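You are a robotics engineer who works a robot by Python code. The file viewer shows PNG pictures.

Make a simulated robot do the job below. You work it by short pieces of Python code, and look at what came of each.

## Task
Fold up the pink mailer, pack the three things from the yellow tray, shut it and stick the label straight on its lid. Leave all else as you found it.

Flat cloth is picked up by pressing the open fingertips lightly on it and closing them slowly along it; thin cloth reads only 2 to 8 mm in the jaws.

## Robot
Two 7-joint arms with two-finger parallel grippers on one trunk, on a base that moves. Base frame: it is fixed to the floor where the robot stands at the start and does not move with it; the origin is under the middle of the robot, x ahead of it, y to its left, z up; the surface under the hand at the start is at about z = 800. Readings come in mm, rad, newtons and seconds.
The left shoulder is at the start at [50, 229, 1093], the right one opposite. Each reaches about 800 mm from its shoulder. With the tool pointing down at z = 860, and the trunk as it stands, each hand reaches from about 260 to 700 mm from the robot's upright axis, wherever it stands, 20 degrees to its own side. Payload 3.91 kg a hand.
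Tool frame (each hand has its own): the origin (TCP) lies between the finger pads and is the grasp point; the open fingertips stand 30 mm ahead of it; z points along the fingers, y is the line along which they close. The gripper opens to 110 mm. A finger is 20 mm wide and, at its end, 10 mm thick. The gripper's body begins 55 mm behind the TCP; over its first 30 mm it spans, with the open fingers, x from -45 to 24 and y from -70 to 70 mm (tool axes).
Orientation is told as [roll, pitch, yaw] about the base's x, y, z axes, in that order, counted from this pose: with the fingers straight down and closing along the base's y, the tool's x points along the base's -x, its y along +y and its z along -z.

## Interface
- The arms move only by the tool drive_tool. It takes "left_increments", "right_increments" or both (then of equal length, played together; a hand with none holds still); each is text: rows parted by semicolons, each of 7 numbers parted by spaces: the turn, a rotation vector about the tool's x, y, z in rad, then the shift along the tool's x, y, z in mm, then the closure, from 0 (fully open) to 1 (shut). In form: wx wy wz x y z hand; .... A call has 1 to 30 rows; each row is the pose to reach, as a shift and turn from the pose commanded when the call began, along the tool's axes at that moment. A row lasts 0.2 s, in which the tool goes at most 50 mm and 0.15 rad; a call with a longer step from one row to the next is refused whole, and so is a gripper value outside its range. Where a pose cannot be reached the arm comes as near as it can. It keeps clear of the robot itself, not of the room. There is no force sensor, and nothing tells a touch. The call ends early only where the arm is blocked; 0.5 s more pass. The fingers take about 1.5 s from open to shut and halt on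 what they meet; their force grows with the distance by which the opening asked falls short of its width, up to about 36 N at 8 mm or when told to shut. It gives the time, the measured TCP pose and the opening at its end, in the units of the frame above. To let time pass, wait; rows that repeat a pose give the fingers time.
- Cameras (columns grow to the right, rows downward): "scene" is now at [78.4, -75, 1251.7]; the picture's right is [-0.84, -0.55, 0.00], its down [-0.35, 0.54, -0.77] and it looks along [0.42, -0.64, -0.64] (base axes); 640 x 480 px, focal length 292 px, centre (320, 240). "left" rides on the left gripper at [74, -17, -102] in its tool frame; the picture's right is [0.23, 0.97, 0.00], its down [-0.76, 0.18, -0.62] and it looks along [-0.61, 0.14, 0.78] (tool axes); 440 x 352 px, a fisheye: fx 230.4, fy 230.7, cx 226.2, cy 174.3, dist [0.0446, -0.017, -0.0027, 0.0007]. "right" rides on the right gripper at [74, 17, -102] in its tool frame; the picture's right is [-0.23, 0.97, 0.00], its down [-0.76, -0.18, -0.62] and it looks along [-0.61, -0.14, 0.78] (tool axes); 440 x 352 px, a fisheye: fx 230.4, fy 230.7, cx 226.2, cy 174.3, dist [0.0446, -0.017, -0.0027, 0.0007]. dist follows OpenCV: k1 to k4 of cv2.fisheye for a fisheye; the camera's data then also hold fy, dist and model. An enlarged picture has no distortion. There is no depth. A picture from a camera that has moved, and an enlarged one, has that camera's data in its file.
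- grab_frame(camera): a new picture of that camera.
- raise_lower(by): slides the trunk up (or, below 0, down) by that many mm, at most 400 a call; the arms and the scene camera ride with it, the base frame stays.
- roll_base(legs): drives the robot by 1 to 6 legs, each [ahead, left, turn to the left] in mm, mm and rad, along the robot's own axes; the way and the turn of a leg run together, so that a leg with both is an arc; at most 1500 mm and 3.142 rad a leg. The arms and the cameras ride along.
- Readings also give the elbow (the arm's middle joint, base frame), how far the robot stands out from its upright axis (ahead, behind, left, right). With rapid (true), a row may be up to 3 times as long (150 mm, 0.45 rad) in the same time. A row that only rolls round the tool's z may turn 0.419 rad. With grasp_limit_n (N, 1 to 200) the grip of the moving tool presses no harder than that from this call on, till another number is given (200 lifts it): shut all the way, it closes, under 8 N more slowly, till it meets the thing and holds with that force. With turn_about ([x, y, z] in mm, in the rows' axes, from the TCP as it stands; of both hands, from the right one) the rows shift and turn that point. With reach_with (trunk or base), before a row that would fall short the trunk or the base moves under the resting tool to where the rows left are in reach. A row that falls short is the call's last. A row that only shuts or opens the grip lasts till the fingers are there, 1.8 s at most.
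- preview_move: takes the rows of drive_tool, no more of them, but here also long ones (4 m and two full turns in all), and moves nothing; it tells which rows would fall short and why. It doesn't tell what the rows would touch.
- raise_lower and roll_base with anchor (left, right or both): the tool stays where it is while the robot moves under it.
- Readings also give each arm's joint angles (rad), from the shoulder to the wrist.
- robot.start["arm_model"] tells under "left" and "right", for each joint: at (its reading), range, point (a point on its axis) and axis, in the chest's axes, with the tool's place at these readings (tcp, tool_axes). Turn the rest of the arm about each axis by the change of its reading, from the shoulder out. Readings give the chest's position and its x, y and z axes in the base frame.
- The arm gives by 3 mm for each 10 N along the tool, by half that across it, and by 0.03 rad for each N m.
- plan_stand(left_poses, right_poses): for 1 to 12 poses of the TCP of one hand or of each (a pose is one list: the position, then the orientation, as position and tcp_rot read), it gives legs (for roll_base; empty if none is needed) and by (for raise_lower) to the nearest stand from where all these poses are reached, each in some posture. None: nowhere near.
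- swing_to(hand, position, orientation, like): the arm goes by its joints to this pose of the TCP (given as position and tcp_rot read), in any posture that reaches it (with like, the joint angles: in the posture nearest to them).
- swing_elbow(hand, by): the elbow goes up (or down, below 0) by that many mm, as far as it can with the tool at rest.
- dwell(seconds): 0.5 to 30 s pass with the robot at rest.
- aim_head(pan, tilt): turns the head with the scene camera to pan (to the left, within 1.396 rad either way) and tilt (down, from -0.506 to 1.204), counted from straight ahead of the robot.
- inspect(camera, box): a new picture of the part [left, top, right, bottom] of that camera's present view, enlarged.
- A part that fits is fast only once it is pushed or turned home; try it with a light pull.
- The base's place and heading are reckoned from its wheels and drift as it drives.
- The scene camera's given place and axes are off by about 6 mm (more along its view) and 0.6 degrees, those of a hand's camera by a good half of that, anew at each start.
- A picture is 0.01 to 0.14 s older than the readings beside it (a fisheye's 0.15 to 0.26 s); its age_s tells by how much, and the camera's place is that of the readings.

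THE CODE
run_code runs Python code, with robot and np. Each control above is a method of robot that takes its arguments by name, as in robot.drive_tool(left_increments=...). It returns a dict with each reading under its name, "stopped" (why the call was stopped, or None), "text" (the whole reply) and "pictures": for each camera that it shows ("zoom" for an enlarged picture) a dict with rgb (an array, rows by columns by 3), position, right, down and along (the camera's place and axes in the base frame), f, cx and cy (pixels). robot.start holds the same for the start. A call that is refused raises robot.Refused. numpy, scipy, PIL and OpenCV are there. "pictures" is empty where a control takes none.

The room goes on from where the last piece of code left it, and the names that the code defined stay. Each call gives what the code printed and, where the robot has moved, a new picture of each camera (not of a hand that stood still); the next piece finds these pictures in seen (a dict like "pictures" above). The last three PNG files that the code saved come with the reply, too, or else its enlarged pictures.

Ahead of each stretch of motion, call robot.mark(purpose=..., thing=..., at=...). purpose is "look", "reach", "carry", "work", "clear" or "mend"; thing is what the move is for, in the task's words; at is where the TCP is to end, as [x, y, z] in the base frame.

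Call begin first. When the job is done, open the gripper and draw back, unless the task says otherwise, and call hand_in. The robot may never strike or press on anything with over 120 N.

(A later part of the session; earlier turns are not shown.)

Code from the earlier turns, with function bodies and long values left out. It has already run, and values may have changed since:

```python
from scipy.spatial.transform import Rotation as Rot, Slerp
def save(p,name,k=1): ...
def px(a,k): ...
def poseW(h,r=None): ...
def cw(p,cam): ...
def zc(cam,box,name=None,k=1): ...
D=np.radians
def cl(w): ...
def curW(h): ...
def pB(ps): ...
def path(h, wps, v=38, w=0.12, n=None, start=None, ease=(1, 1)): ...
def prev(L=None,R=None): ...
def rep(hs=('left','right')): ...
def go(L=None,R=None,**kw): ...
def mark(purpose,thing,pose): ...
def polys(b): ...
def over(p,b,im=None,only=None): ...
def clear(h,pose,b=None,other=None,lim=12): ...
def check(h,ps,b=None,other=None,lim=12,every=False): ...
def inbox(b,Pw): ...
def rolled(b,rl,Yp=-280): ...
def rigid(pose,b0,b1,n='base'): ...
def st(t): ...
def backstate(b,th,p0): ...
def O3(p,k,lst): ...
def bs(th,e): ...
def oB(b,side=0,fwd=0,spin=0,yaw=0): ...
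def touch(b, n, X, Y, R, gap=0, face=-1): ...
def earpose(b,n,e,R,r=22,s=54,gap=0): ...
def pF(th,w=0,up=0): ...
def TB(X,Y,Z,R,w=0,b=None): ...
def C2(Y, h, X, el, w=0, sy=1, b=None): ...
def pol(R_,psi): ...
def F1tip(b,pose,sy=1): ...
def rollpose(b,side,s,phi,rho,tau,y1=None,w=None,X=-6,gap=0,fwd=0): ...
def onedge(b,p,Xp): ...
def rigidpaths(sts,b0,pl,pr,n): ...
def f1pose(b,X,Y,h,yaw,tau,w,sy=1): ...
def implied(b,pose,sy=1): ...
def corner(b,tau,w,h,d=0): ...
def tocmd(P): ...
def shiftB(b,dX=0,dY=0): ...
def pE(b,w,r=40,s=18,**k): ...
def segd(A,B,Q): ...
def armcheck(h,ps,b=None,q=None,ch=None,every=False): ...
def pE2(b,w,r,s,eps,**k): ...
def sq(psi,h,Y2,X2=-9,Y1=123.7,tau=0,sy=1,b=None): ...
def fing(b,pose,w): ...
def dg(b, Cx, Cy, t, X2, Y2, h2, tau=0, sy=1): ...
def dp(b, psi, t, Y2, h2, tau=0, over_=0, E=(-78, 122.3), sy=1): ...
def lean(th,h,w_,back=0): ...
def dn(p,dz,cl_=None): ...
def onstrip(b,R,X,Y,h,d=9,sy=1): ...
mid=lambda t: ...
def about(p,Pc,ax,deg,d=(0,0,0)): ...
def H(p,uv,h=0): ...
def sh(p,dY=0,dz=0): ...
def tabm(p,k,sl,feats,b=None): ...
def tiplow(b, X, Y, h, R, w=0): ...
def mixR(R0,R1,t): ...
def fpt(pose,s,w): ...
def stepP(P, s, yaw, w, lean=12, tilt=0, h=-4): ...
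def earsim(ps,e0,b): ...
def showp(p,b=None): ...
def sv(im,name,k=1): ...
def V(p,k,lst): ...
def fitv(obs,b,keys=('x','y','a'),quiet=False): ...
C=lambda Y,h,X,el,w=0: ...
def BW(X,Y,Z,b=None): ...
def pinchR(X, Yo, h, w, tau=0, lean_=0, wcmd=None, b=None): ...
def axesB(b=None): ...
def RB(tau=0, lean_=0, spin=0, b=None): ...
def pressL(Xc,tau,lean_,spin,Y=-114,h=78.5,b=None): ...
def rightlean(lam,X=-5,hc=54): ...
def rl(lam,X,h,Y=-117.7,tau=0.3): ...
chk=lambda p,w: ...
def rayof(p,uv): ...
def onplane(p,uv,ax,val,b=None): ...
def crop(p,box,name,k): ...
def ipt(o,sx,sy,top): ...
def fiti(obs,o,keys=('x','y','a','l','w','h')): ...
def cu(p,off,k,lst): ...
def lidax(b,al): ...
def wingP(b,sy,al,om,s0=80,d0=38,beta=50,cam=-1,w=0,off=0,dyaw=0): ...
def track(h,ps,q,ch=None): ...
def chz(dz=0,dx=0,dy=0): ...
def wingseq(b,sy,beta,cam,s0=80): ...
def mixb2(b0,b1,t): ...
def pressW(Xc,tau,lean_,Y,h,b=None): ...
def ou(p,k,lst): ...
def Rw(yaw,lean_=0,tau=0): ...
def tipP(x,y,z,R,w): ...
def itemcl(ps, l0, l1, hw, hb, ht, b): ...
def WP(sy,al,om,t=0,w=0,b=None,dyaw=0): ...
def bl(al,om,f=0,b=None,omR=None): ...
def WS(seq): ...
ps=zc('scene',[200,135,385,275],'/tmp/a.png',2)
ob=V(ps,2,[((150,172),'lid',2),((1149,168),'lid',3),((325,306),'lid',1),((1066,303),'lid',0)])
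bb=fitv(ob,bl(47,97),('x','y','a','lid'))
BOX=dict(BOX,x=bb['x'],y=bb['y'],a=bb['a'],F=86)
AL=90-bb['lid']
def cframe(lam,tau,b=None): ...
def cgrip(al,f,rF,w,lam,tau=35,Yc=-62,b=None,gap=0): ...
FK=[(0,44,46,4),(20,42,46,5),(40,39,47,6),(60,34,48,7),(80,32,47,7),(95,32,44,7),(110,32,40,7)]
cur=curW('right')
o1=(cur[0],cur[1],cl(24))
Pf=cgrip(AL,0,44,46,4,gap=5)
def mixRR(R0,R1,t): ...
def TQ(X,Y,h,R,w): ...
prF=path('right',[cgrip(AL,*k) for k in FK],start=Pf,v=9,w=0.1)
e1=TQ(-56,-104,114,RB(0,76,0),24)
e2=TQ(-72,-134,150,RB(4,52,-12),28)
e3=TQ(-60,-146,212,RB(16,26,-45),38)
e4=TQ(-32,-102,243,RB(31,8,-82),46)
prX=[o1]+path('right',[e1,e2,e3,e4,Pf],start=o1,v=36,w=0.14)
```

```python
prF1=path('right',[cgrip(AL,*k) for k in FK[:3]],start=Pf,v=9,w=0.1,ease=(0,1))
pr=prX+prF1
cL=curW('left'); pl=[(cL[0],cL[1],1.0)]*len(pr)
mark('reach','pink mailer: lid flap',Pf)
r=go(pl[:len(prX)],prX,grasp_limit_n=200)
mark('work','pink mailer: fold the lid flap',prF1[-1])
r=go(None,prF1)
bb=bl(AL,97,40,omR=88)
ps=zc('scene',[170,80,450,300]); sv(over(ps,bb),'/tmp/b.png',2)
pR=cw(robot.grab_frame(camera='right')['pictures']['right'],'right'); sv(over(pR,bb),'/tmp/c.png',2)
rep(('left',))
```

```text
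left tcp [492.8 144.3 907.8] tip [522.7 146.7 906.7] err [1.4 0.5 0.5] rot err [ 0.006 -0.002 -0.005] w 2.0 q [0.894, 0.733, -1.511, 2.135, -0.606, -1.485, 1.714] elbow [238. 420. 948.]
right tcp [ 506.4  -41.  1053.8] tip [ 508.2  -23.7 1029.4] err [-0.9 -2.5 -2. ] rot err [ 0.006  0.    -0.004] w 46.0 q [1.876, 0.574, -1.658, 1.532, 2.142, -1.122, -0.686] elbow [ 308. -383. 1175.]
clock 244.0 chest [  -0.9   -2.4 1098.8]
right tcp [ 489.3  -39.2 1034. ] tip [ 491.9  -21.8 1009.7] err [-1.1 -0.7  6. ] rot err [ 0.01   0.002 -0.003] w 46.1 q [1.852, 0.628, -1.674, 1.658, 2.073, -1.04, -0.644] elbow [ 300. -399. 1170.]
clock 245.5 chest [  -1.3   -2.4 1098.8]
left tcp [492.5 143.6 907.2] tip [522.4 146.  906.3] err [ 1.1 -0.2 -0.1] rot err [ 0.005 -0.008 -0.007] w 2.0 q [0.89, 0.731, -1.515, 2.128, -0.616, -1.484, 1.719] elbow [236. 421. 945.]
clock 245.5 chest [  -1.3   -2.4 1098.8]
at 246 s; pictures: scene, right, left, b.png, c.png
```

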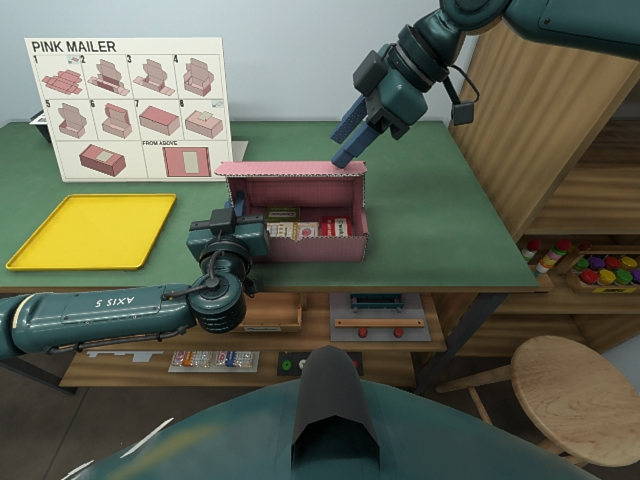

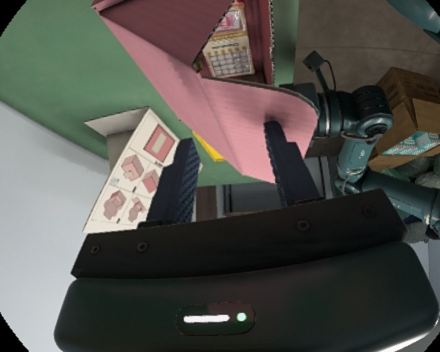

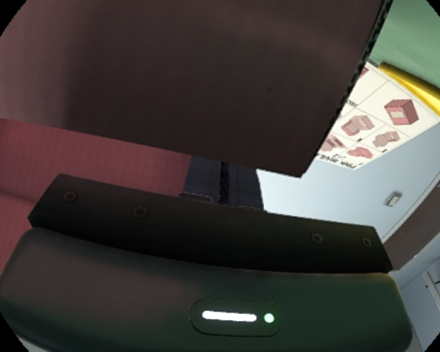

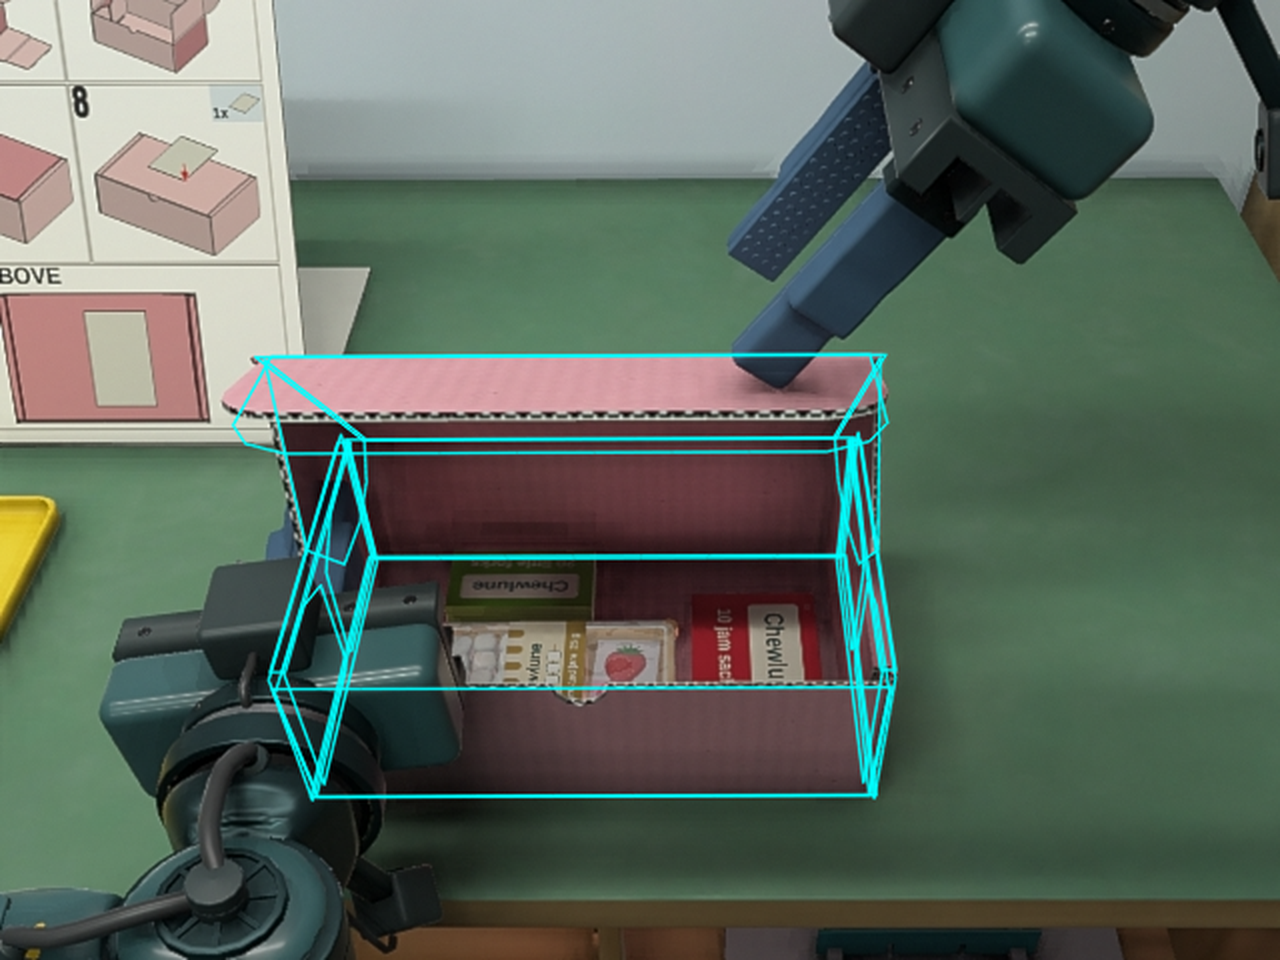

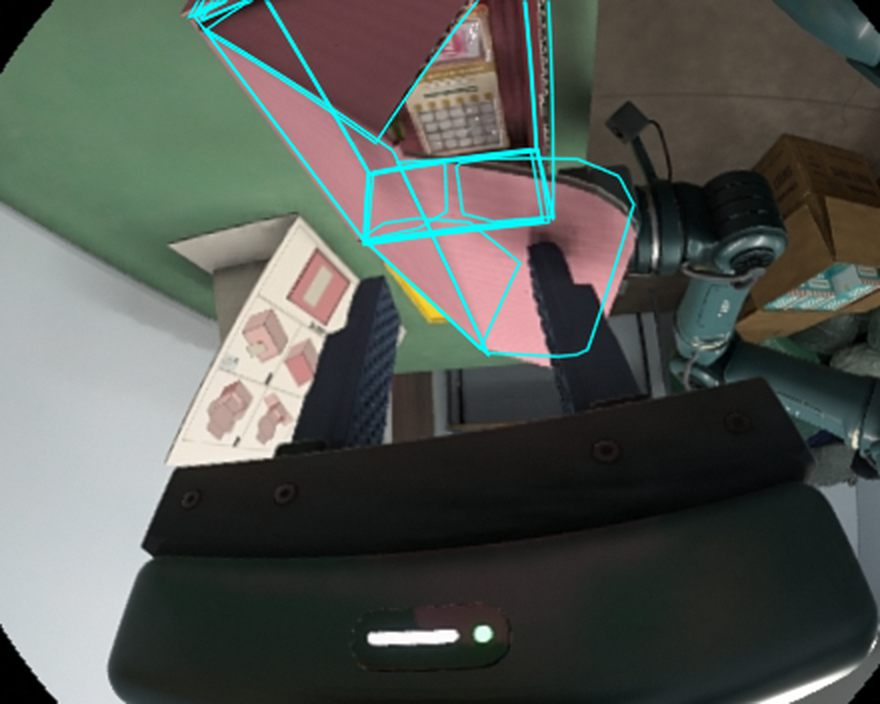

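```python
def off(p,dX=0,dh=0,dY=0): return (p[0]+BW(dX,dY,dh)-BW(0,0,0),p[1],p[2])
ks=[(60,35,48,7),(80,33,47,7),(95,32,45,7)]
pr=path('right',[off(cgrip(AL,*k),0.8,-3) for k in ks],v=8,w=0.1)
print(len(pr))
r=go(None,pr)
bb=bl(AL,97,95,omR=88)
ps=zc('scene',[170,80,450,300]); sv(over(ps,bb),'/tmp/b.png',2)
pR=cw(robot.grab_frame(camera='right')['pictures']['right'],'right'); sv(over(pR,bb),'/tmp/c.png',2)
rep(('left',))
```

```text
6
right tcp [498.7 -39.7 997.3] tip [501.6 -22.5 973. ] err [-0.4 -1.2  2.4] rot err [ 0.003  0.003 -0.001] w 45.2 q [1.803, 0.621, -1.721, 1.658, 2.023, -0.967, -0.67] elbow [ 307. -395. 1155.]
clock 247.0 chest [  -2.5   -1.1 1097.8]
left tcp [493.3 144.8 906.9] tip [523.2 147.7 905.8] err [ 1.9  1.  -0.4] rot err [ 0.008 -0.001  0.008] w 2.0 q [0.89, 0.728, -1.511, 2.126, -0.607, -1.494, 1.712] elbow [242. 419. 948.]
clock 247.0 chest [  -2.5   -1.1 1097.8]
at 247 s; pictures: scene, right, left, b.png, c.png
```

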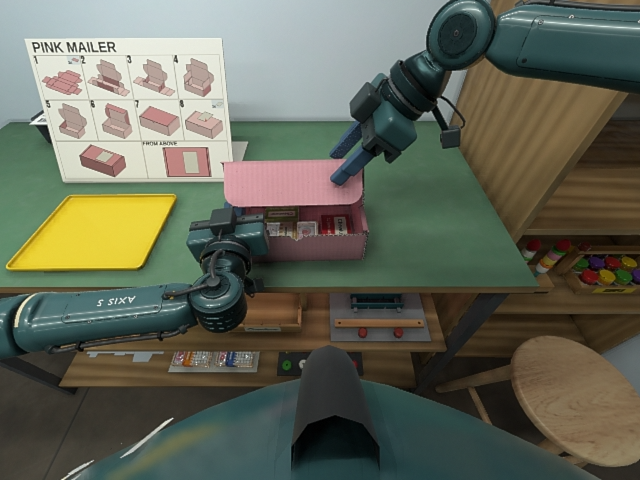

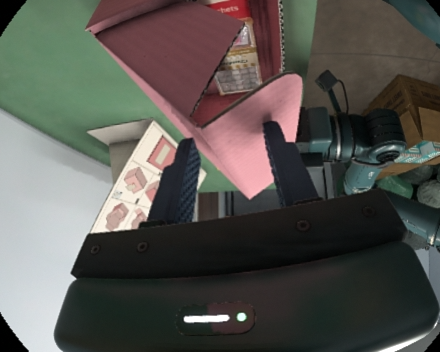

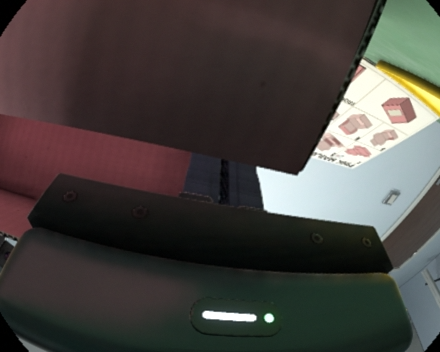

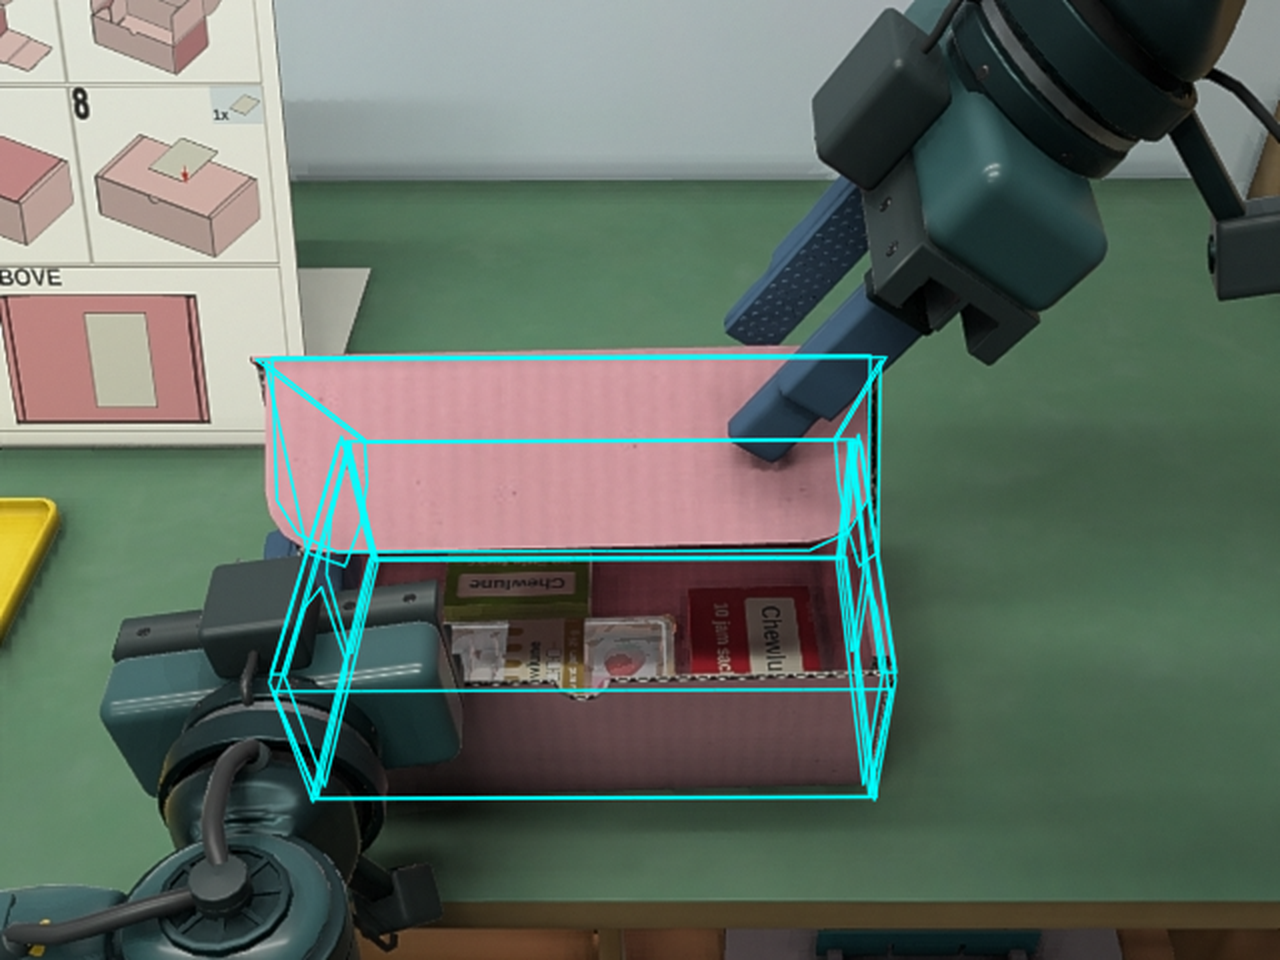

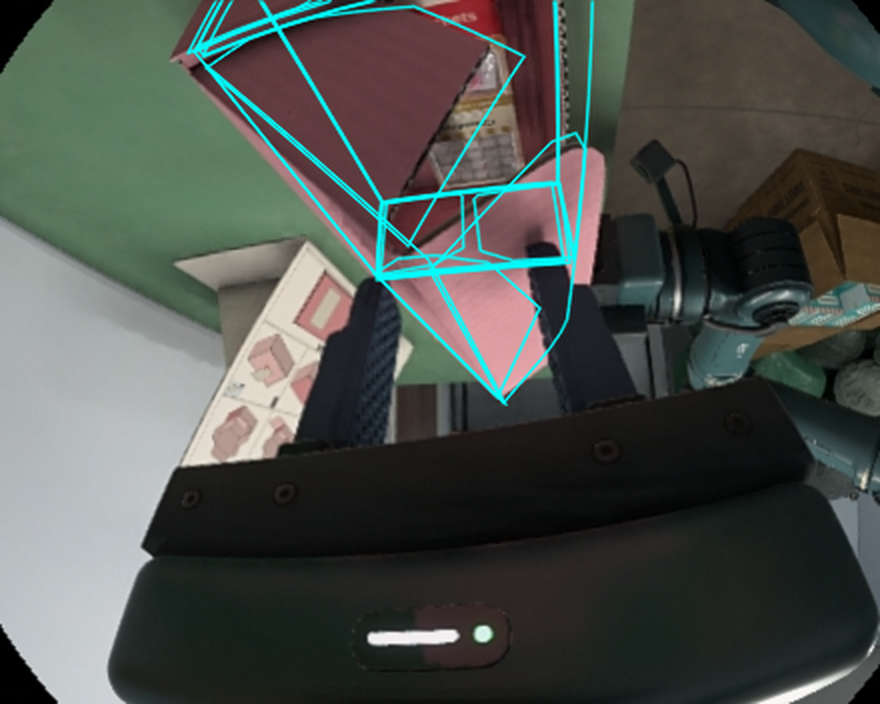

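```python
save(ps,'/tmp/a.png',2)
pz=zc('right',[70,0,320,205],'/tmp/b.png',2)
```

```text
at 247 s; pictures: a.png, b.png
```

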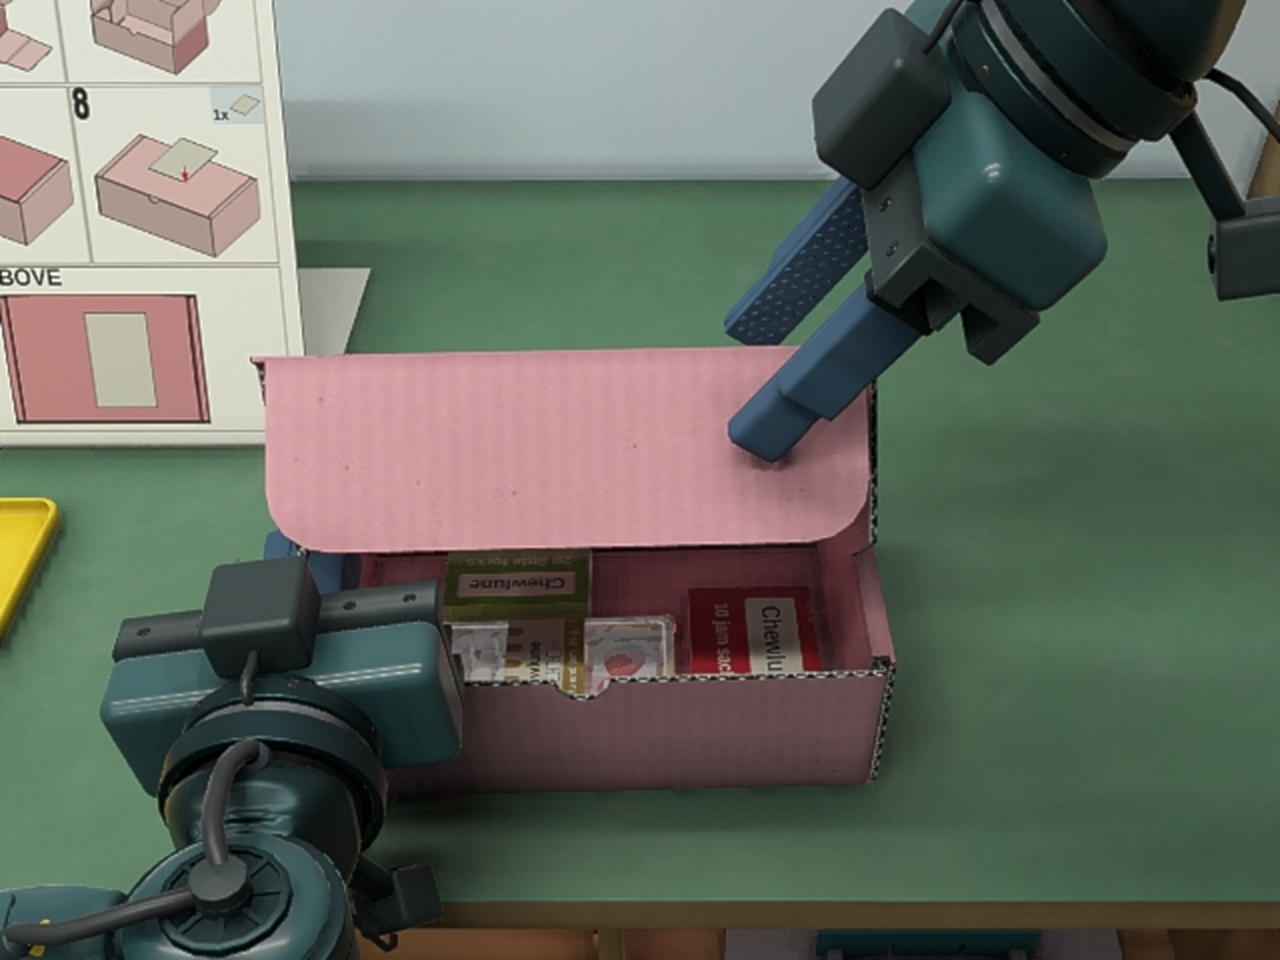

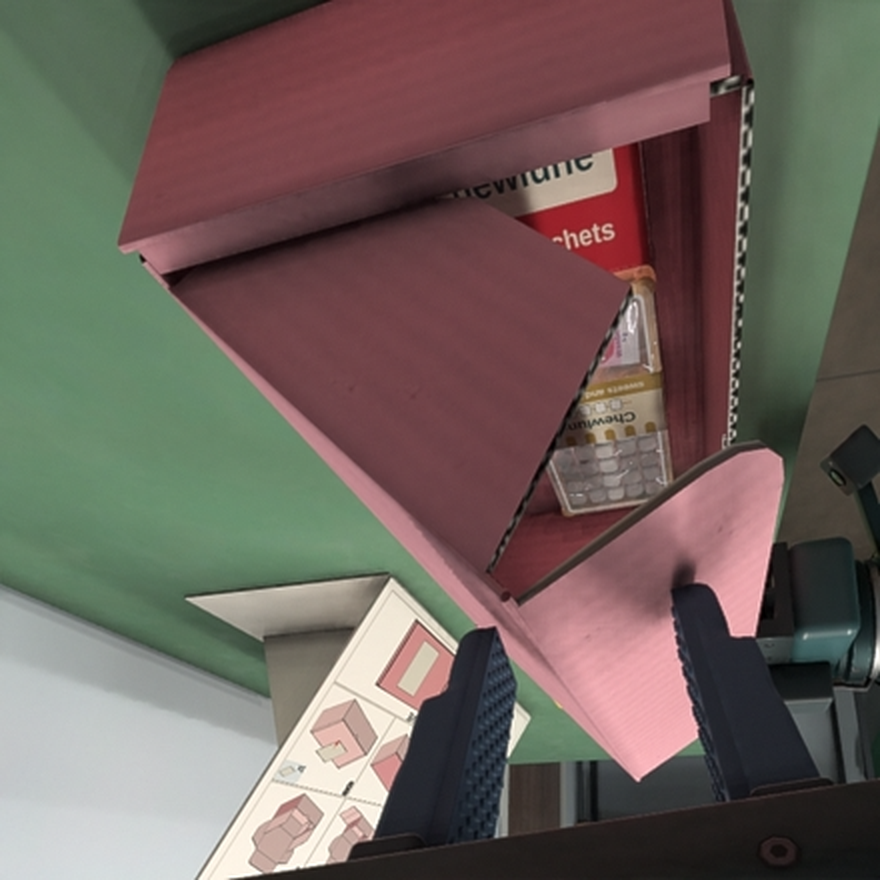

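```python
ob=V(ps,2,[((251,359),'lid',2),((876,780),'sR',0),((893,664),'sR',1),((876,541),'wR',4),((330,552),'flap',4),((806,542),'flap',5)])+V(pz,2,[((506,597),'lid',3),((639,779),'lid',2),((631,288),'wR',4),((119,246),'sR',2),((727,72),'sR',1),((172,64),'sR',3),((750,442),'flap',5)])
bb=fitv(ob,bl(AL,97,88,omR=88),('x','y','a','lid','flap','wR'))
Pa,Ra=poseW('right'); fing(bb,(Pa,Ra),45.2)
print(clear('right',(Pa,Ra,cl(45.2)),bb,None,15))
Hn,s,dd,Yb=lidax(bb,90-bb['lid']); print('E',inbox(bb,Hn+149*s), np.round([inbox(bb,x) for x in polys(bb)['flap'][[0,5]]],1) if isinstance(polys(bb)['flap'],np.ndarray) else '')
```

```text
{'x': 535.6, 'y': 40.1, 'a': 0.9, 'lid': 44.1, 'flap': 87.6, 'wR': 88.0} resid mm [[4.7, 1.2], [-0.1, -0.4], [1.5, -2.0], [0.6, 1.1], [4.2, -0.6], [2.8, 0.5], [0.8, -1.1], [-1.1, 0.7], [0.3, 0.4], [-0.3, 3.3], [3.8, 3.5], [0.0, 0.3], [-0.5, 2.3]]
F1 [array([-56.8, -69.7, 161.5]), array([-57.9, -53.4, 173. ]), array([-60.1, -87. , 185.9]), array([-61.2, -70.6, 197.3])]
F2 [array([-12. , -70.6, 166.9]), array([-13. , -54.2, 178.4]), array([-15.2, -87.8, 191.3]), array([-16.3, -71.4, 202.7])]
{'tip-/lid': 1.7, 'fin-/lid': 12.6, 'tip+/flap': 5.7, 'tip-/flap': 13.1, 'fin-/flap': 13.5}
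E [-27.634   0.    181.056] [[ -26.4 -105.   180. ]
 [ -77.1  -84.   134.8]]
at 247 s; pictures: none, as the robot has not moved
```

```python
ob2=[o for o in ob if o[2]!='flap']
bb=fitv(ob2,bl(AL,97,88,omR=88),('x','y','a','lid','wR','pitch','roll','dz'))
bb=fitv(ob,bb,('flap',))
print(np.round([x[2] for x in polys(bb)['base']],1))
print(clear('right',(Pa,Ra,cl(45.2)),bb,None,15))
sv(over(ps,bb),'/tmp/a.png',2); sv(over(pz,bb),'/tmp/b.png',2)
```

```text
{'x': 536.5, 'y': 40.3, 'a': 1.1, 'lid': 42.6, 'wR': 87.6, 'pitch': -0.7, 'roll': -0.2, 'dz': -3.0} resid mm [[4.5, 1.5], [-0.6, 0.8], [0.8, 0.1], [0.5, 0.4], [-0.8, -0.9], [-2.1, -0.1], [-1.0, 0.6], [0.8, 2.7], [2.7, 0.4], [-0.6, 0.3]]
{'flap': 87.2} resid mm [[4.5, 1.5], [-0.6, 0.8], [0.8, 0.1], [0.5, 0.4], [3.9, -0.8], [2.4, -0.5], [-0.8, -0.9], [-2.1, -0.1], [-1.0, 0.6], [0.8, 2.7], [2.7, 0.4], [-0.6, 0.3], [-1.5, 3.3]]
[799.4 798.8 800.7 801.3]
{'tip-/lid': 1.0, 'fin-/lid': 11.7, 'tip+/flap': 6.6, 'tip-/flap': 11.4, 'fin-/flap': 12.2}
at 247 s; pictures: a.png, b.png
```

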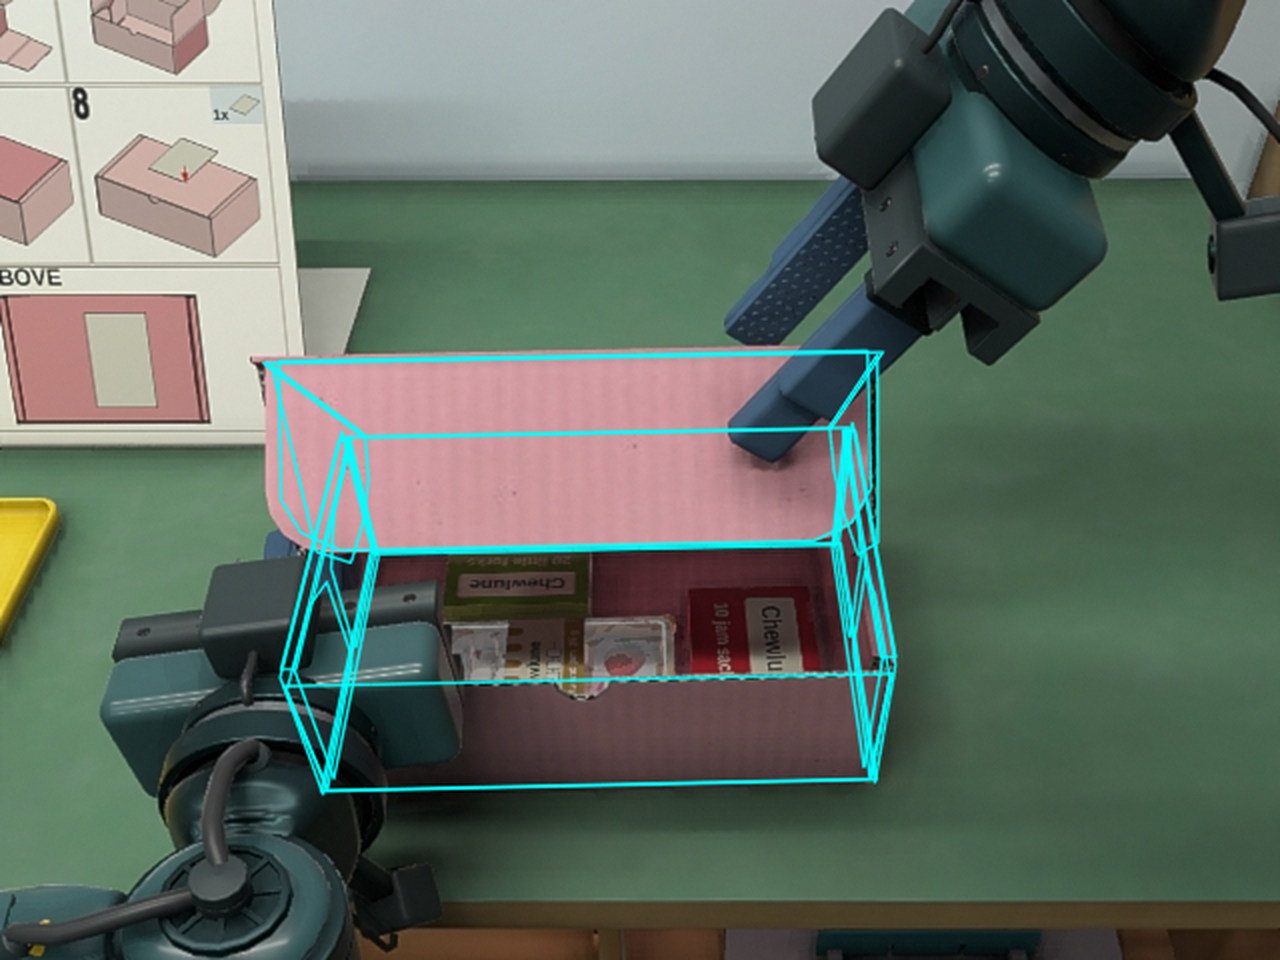

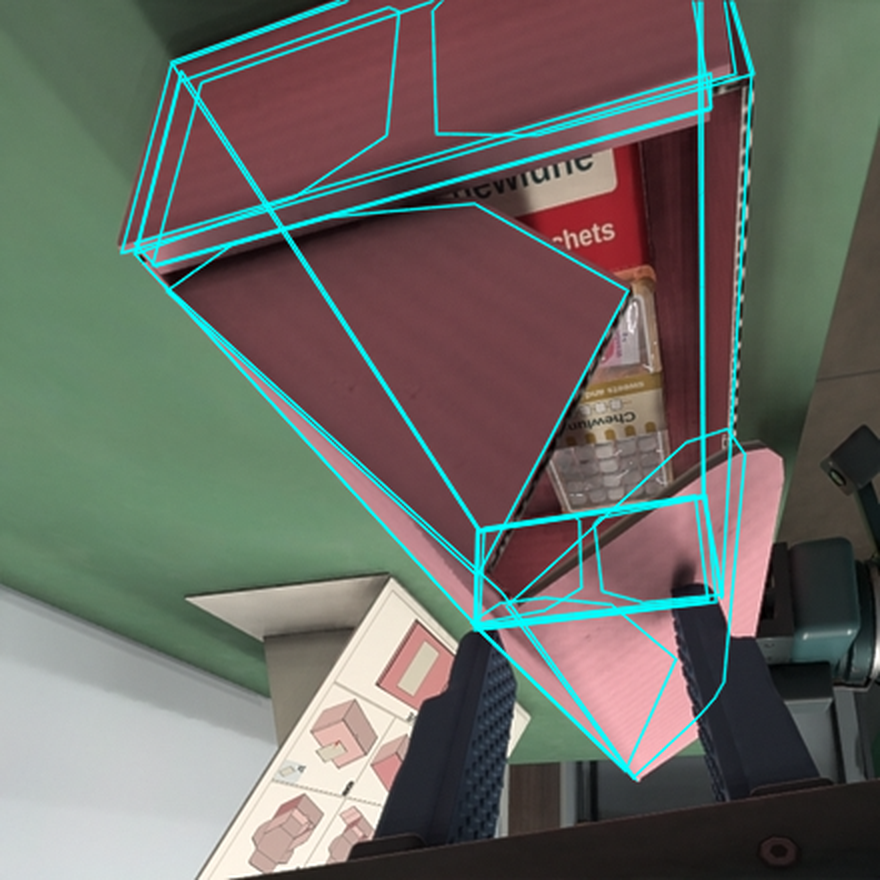

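```python
def Eat(b,Y=-70):
    pg=polys(b)['lid']; return pg[3]+(pg[2]-pg[3])*(Y+110.4)/220.8
obS=[o for o in ob2 if o[0] is ps]; obR=[o for o in ob2 if o[0] is pz]
bS=fitv(obS,bl(AL,97,88,omR=88),('x','y','a','lid')); bR=fitv(obR,bl(AL,97,88,omR=88),('x','y','a','lid','wR','dz'))
print(Eat(bS),Eat(bR),Eat(bl(AL,97)))
# flap angle from its straight right edge in the right camera and its tip edge in the head camera
for b_,p_,uvs,Y in((bR,pz,[(523,606),(600,556),(700,480)],-105),):
    Q=[onplane(p_,px(uv,2),1,Y,b_) for uv in uvs]; print(np.round(Q,1)); d=Q[-1]-Q[0]; print('flap elev',np.degrees(np.arctan2(d[2],-d[0])),'f',90-b_['lid']-np.degrees(np.arctan2(d[2],-d[0])))
o,d=rayof(ps,px((580,547),2)); o1=inbox(bS,o); d1=inbox(bS,o+d)-o1; E1=inbox(bS,Eat(bS,0))
ts_=np.linspace(300,600,3000); dist=np.array([np.hypot(*((o1+t*d1-E1)[[0,2]])) for t in ts_]); i=np.argmin(dist); print('min dist',dist[i])
j=np.argmin(np.abs(dist[:i]-68.5)); P=o1+ts_[j]*d1; print('f',90-bS['lid']-np.degrees(np.arctan2(P[2]-E1[2],E1[0]-P[0])))
print(Pa+30*Ra[:,2]+10*Ra[:,0]+22.6*Ra[:,1],Pa+30*Ra[:,2]+10*Ra[:,0]-22.6*Ra[:,1])
```

```text
{'x': 531.4, 'y': 42.5, 'a': 1.9, 'lid': 42.5} resid mm [[1.0, 0.7], [-1.0, 1.2], [0.6, -0.6], [-0.6, -0.9]]
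{'x': 535.3, 'y': 39.7, 'a': 1.4, 'lid': 43.6, 'wR': 88.8, 'dz': -1.7} resid mm [[-1.0, -2.1], [-0.8, -0.3], [-1.1, 0.2], [-0.2, 2.1], [2.4, -0.1], [-0.1, -0.5]]
[509.312 -28.257 985.645] [510.574 -30.954 981.997] [502.746 -29.33  986.345]
[[ -29.2 -105.   182.5]
 [ -44.8 -105.   173.6]
 [ -65.  -105.   159.7]]
flap elev -32.48229437804591 f 78.89425685841036
min dist 68.01065884554065
f 89.31722480294948
[479.876 -30.568 964.538] [524.753 -30.69  969.931]
at 247 s; pictures: none, as the robot has not moved
```

```python
BOX=dict(BOX,x=533.3,y=41.3,a=1.7); AL=47.1
Hn,s,dd,Yb=lidax(BOX,AL); print(Hn+149*s-70*Yb)
ks=[(92,35.4,48,7.5),(103,35.4,45,9),(113,35.4,40.5,10.5)]
wps=[off(cgrip(AL,*k,Yc=-62.3),0.6,-2.2) for k in ks]
for p_,k in zip(wps,ks):
    P,R,c=p_; print(np.round(P+30*R[:,2]+10*R[:,0]+k[2]/2*R[:,1],1),np.round(P+30*R[:,2]+10*R[:,0]-k[2]/2*R[:,1],1))
pr=[wps[0],wps[1],wps[2]]
mark('work','pink mailer: fold the lid flap',pr[-1])
r=go(None,pr)
bb=bl(AL,97,113,omR=88)
ps=zc('scene',[170,80,450,300]); sv(over(ps,bb),'/tmp/a.png',2)
pz=zc('right',[70,0,320,205],'/tmp/b.png',2)
rep(('left',))
```

```text
[509.96  -29.424 986.149]
[484.5 -30.7 960. ] [532.  -29.3 966.3]
[489.5 -30.5 955.5] [533.9 -29.2 962.5]
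[494.8 -30.4 952.2] [534.6 -29.2 959.6]
right tcp [508.9 -38.2 991.5] tip [512.8 -20.7 967.4] err [-0.5  0.8  5.8] rot err [ 0.004 -0.001  0.004] w 40.9 q [1.778, 0.616, -1.716, 1.642, 1.984, -0.939, -0.733] elbow [ 310. -394. 1151.]
clock 248.1 chest [  -2.5   -1.2 1097.8]
left tcp [493.4 144.4 906.6] tip [523.2 147.3 905.6] err [ 2.   0.6 -0.7] rot err [ 0.014 -0.004  0.008] w 2.3 q [0.89, 0.724, -1.515, 2.122, -0.613, -1.499, 1.705] elbow [240. 418. 942.]
clock 248.1 chest [  -2.5   -1.2 1097.8]
at 248 s; pictures: scene, right, a.png, b.png
```

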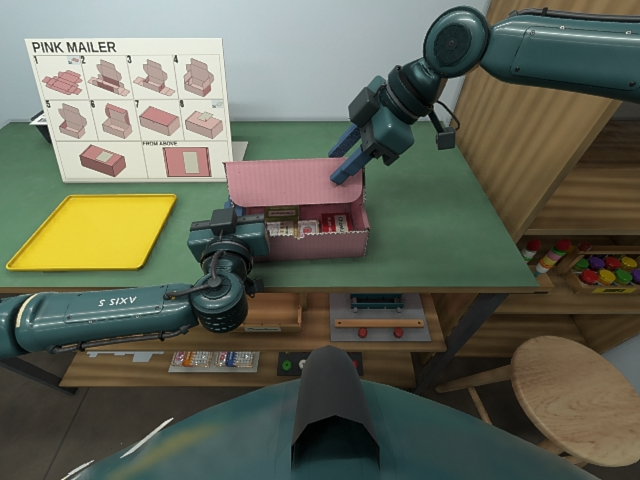

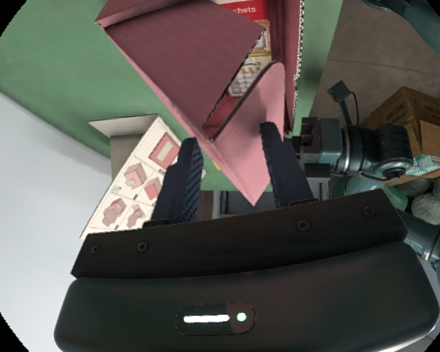

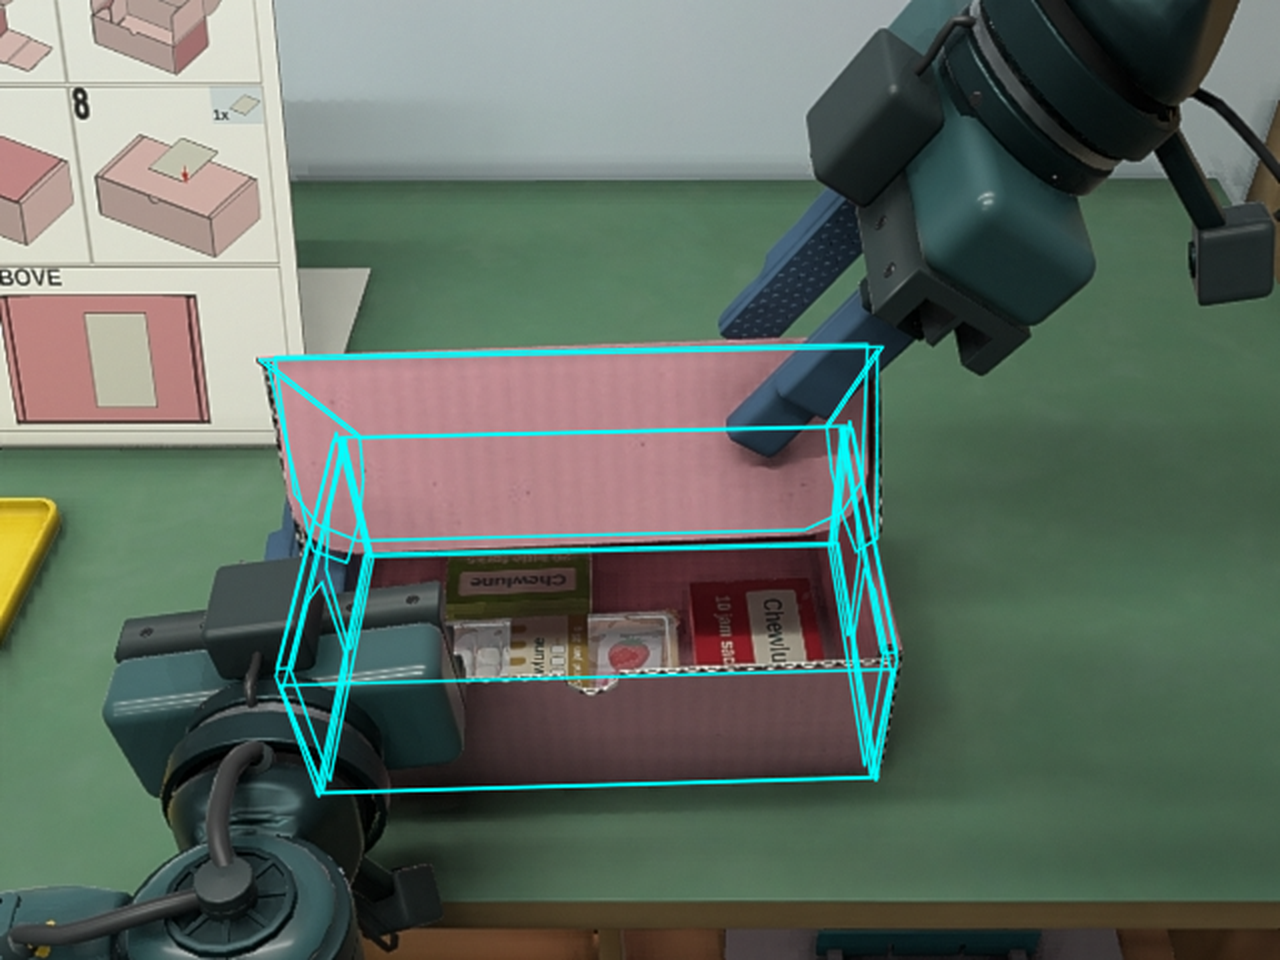

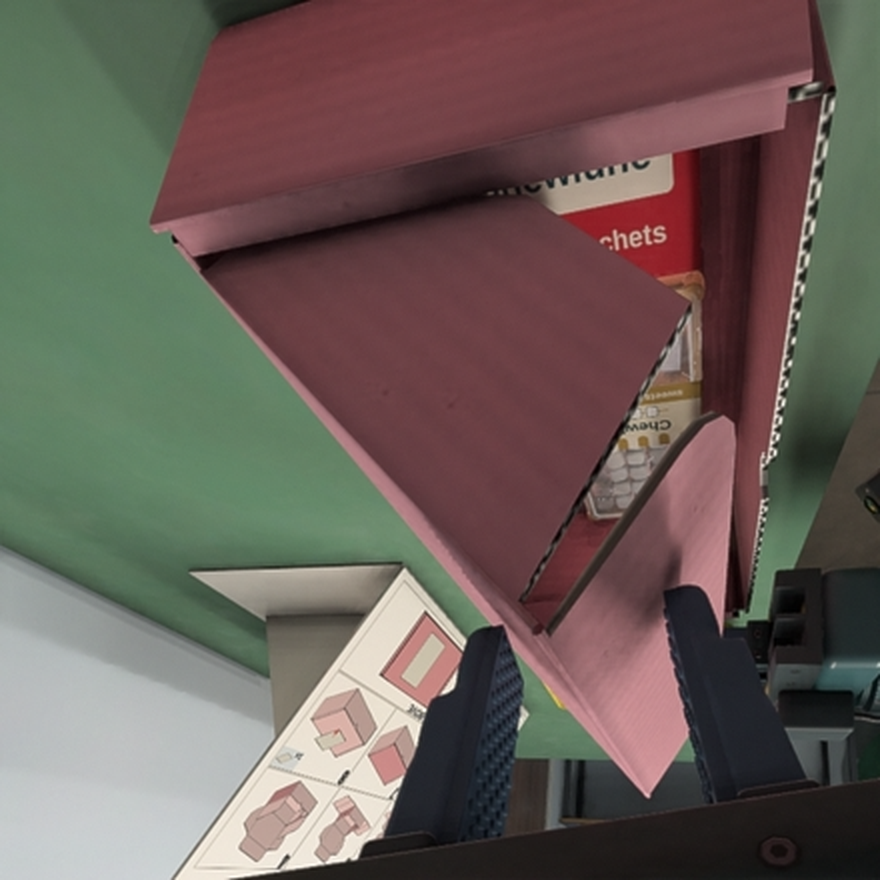

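```python
obR=V(pz,2,[((537,631),'lid',3),((647,797),'lid',2),((690,307),'wR',4),((150,226),'sR',2),((811,78),'sR',1),((218,30),'sR',3)])
bR=fitv(obR,bR,('x','y','a','lid','wR','dz'))
Q=[onplane(pz,px(uv,2),1,-105,bR) for uv in [(553,636),(610,553),(683,447)]]; d=Q[-1]-Q[0]
fR=90-bR['lid']-np.degrees(np.arctan2(d[2],-d[0])); print(np.round(Q,1),'f',fR)
save(ps,'/tmp/a.png',2)
Pa,Ra=poseW('right'); cF=Pa+30*Ra[:,2]+10*Ra[:,0]+20.45*Ra[:,1]; cRr=cF-40.9*Ra[:,1]
print(Eat(bR),cF,cRr)
```

```text
{'x': 534.1, 'y': 39.5, 'a': 2.7, 'lid': 43.2, 'wR': 88.5, 'dz': 0.5} resid mm [[-0.9, -1.5], [-0.7, -0.9], [-0.9, 0.0], [-0.0, 1.1], [2.6, 0.1], [-0.7, 0.4]]
[[ -28.3 -105.   181.7]
 [ -38.4 -105.   165. ]
 [ -52.  -105.   142.6]] f 105.486571552553
[511.712 -31.644 984.866] [494.006 -29.504 957.996] [534.195 -28.189 965.478]
at 248 s; pictures: a.png
```

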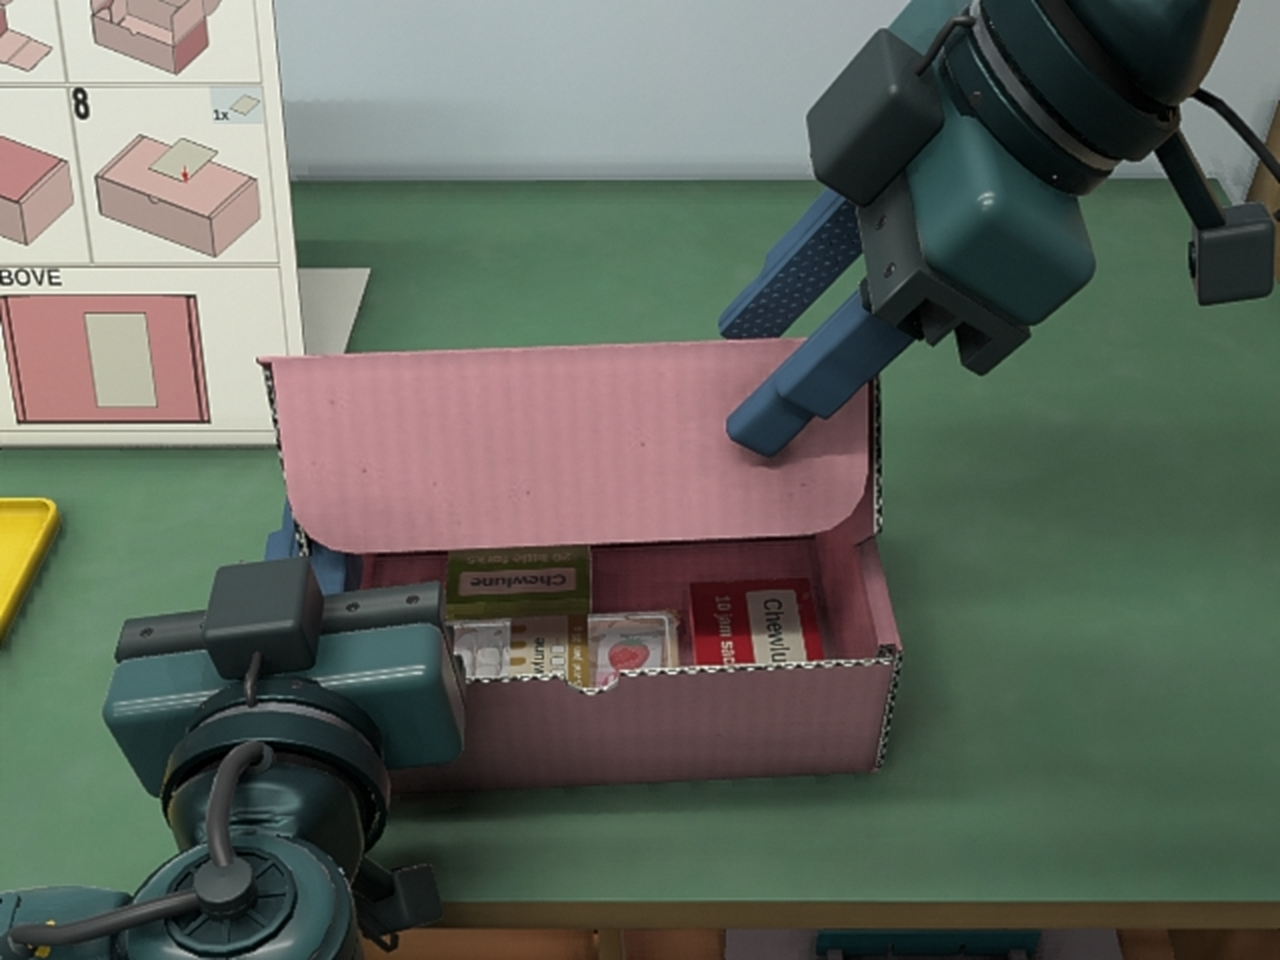

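```python
def Rlab(pitch,yaw=0):
    # fingers ahead and down by pitch, jaws one above the other, camera to the left
    z=np.array([np.cos(D(pitch))*np.cos(D(yaw)),np.cos(D(pitch))*np.sin(D(yaw)),-np.sin(D(pitch))]); x=np.array([-np.sin(D(yaw)),np.cos(D(yaw)),0])
    return np.column_stack([x,np.cross(z,x),z])
cL=curW('left'); cR=curW('right'); bb=bl(47,90,112,b=dict(BOX,x=533.5,y=40,a=2.4),omR=88)
o1=(cL[0],cL[1],cl(22)); RLb=Rlab(12)
def tp(P,R,w): return (np.array(P,float)-30*R[:,2],R,cl(w))
t0=cL[0]+30*cL[1][:,2]
x1=tp(t0+[-55,-2,1],cL[1],22); x2=tp(t0+[-68,45,12],mixRR(cL[1],RLb,0.12),26); x3=tp([490,270,925],mixRR(cL[1],RLb,0.6),34); x4=tp([560,340,920],RLb,40)
pl=[(cL[0],cL[1],1.0),o1]+path('left',[x1,x2,x3,x4],start=o1,v=36,w=0.135)
print(len(pl))
for x in pl: print(np.round(x[0]+30*x[1][:,2]),round(np.linalg.norm(x[0]-190*x[1][:,2]-[50,229,1097])),end='; ')
check('left',pl,bb,other=cR,lim=14); armcheck('left',pl,bb)
pr=[(cR[0]+np.array([0,0,1.5]),cR[1],cl(36.8))]*len(pl)
print(prev(pl,pr))
qs,we,mm=track('left',pl,np.array(r['left_joint angles'])); print(we,mm,np.round(qs[-1],2))
```

```text
18
[521. 146. 906.] 327; [521. 146. 906.] 327; [499. 145. 906.] 311; [469. 144. 907.] 289; [457. 166. 913.] 268; [453. 196. 919.] 253; [455. 212. 921.] 249; [460. 225. 923.] 248; [465. 236. 924.] 250; [473. 246. 925.] 254; [481. 257. 925.] 260; [489. 268. 925.] 267; [498. 281. 925.] 275; [509. 294. 924.] 286; [522. 307. 923.] 300; [536. 320. 922.] 315; [552. 333. 921.] 332; [560. 340. 920.] 341; left 18 rows; nearest: {'cam/table': (10.6, 0), 'fin+/flap': (13.4, 0), 'fin-/flap': (2.9, 1), 'tip+/wL': (-4.6, 0), 'fin+/wL': (-5.3, 0), 'tip-/wL': (2.8, 0), 'fin-/wL': (4.0, 0), 'tip-/flap': (5.3, 2)}
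left arm nearest {}
preview 18 rows: every row is in reach
True
0.003548402602227254 0.08589161379575172 [ 1.29  1.34 -1.73  2.08 -0.32 -0.77  0.27]
at 248 s; pictures: scene
```

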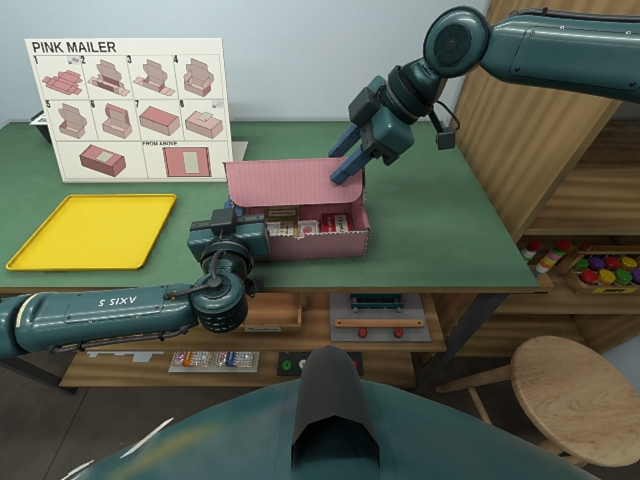

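```python
o1=(cL[0]+np.array([0,0,-1.5]),cL[1],cl(25))
x1=tp(t0+[-55,-2,-1],cL[1],25)
pl=[(cL[0],cL[1],1.0),o1]+path('left',[x1,x2,x3,x4],start=o1,v=36,w=0.135)
pr=[(cR[0]+np.array([0,0,1.5]),cR[1],cl(36.8))]*len(pl)
mark('clear','pink mailer: left lid wing',pl[-1])
r=go(pl,pr)
ps=zc('scene',[170,80,450,300],'/tmp/a.png',2)
pz=zc('right',[70,0,320,205],'/tmp/b.png',2)
```

```text
left tcp [530.5 339.2 927.7] tip [559.9 339.2 921.6] err [-0.2 -0.8  1.5] rot err [ 0.005 -0.004 -0.003] w 39.7 q [1.25, 1.344, -1.689, 2.077, -0.339, -0.763, 0.274] elbow [ 132.  526. 1071.]
right tcp [510.2 -40.1 990.1] tip [514.2 -22.6 966.1] err [ 0.8 -1.1  2.9] rot err [ 0.008 -0.004  0.005] w 37.4 q [1.77, 0.618, -1.716, 1.644, 1.981, -0.93, -0.74] elbow [ 310. -394. 1148.]
clock 252.3 chest [  -2.3   -1.8 1100.6]
at 252 s; pictures: scene, right, left, a.png, b.png
```

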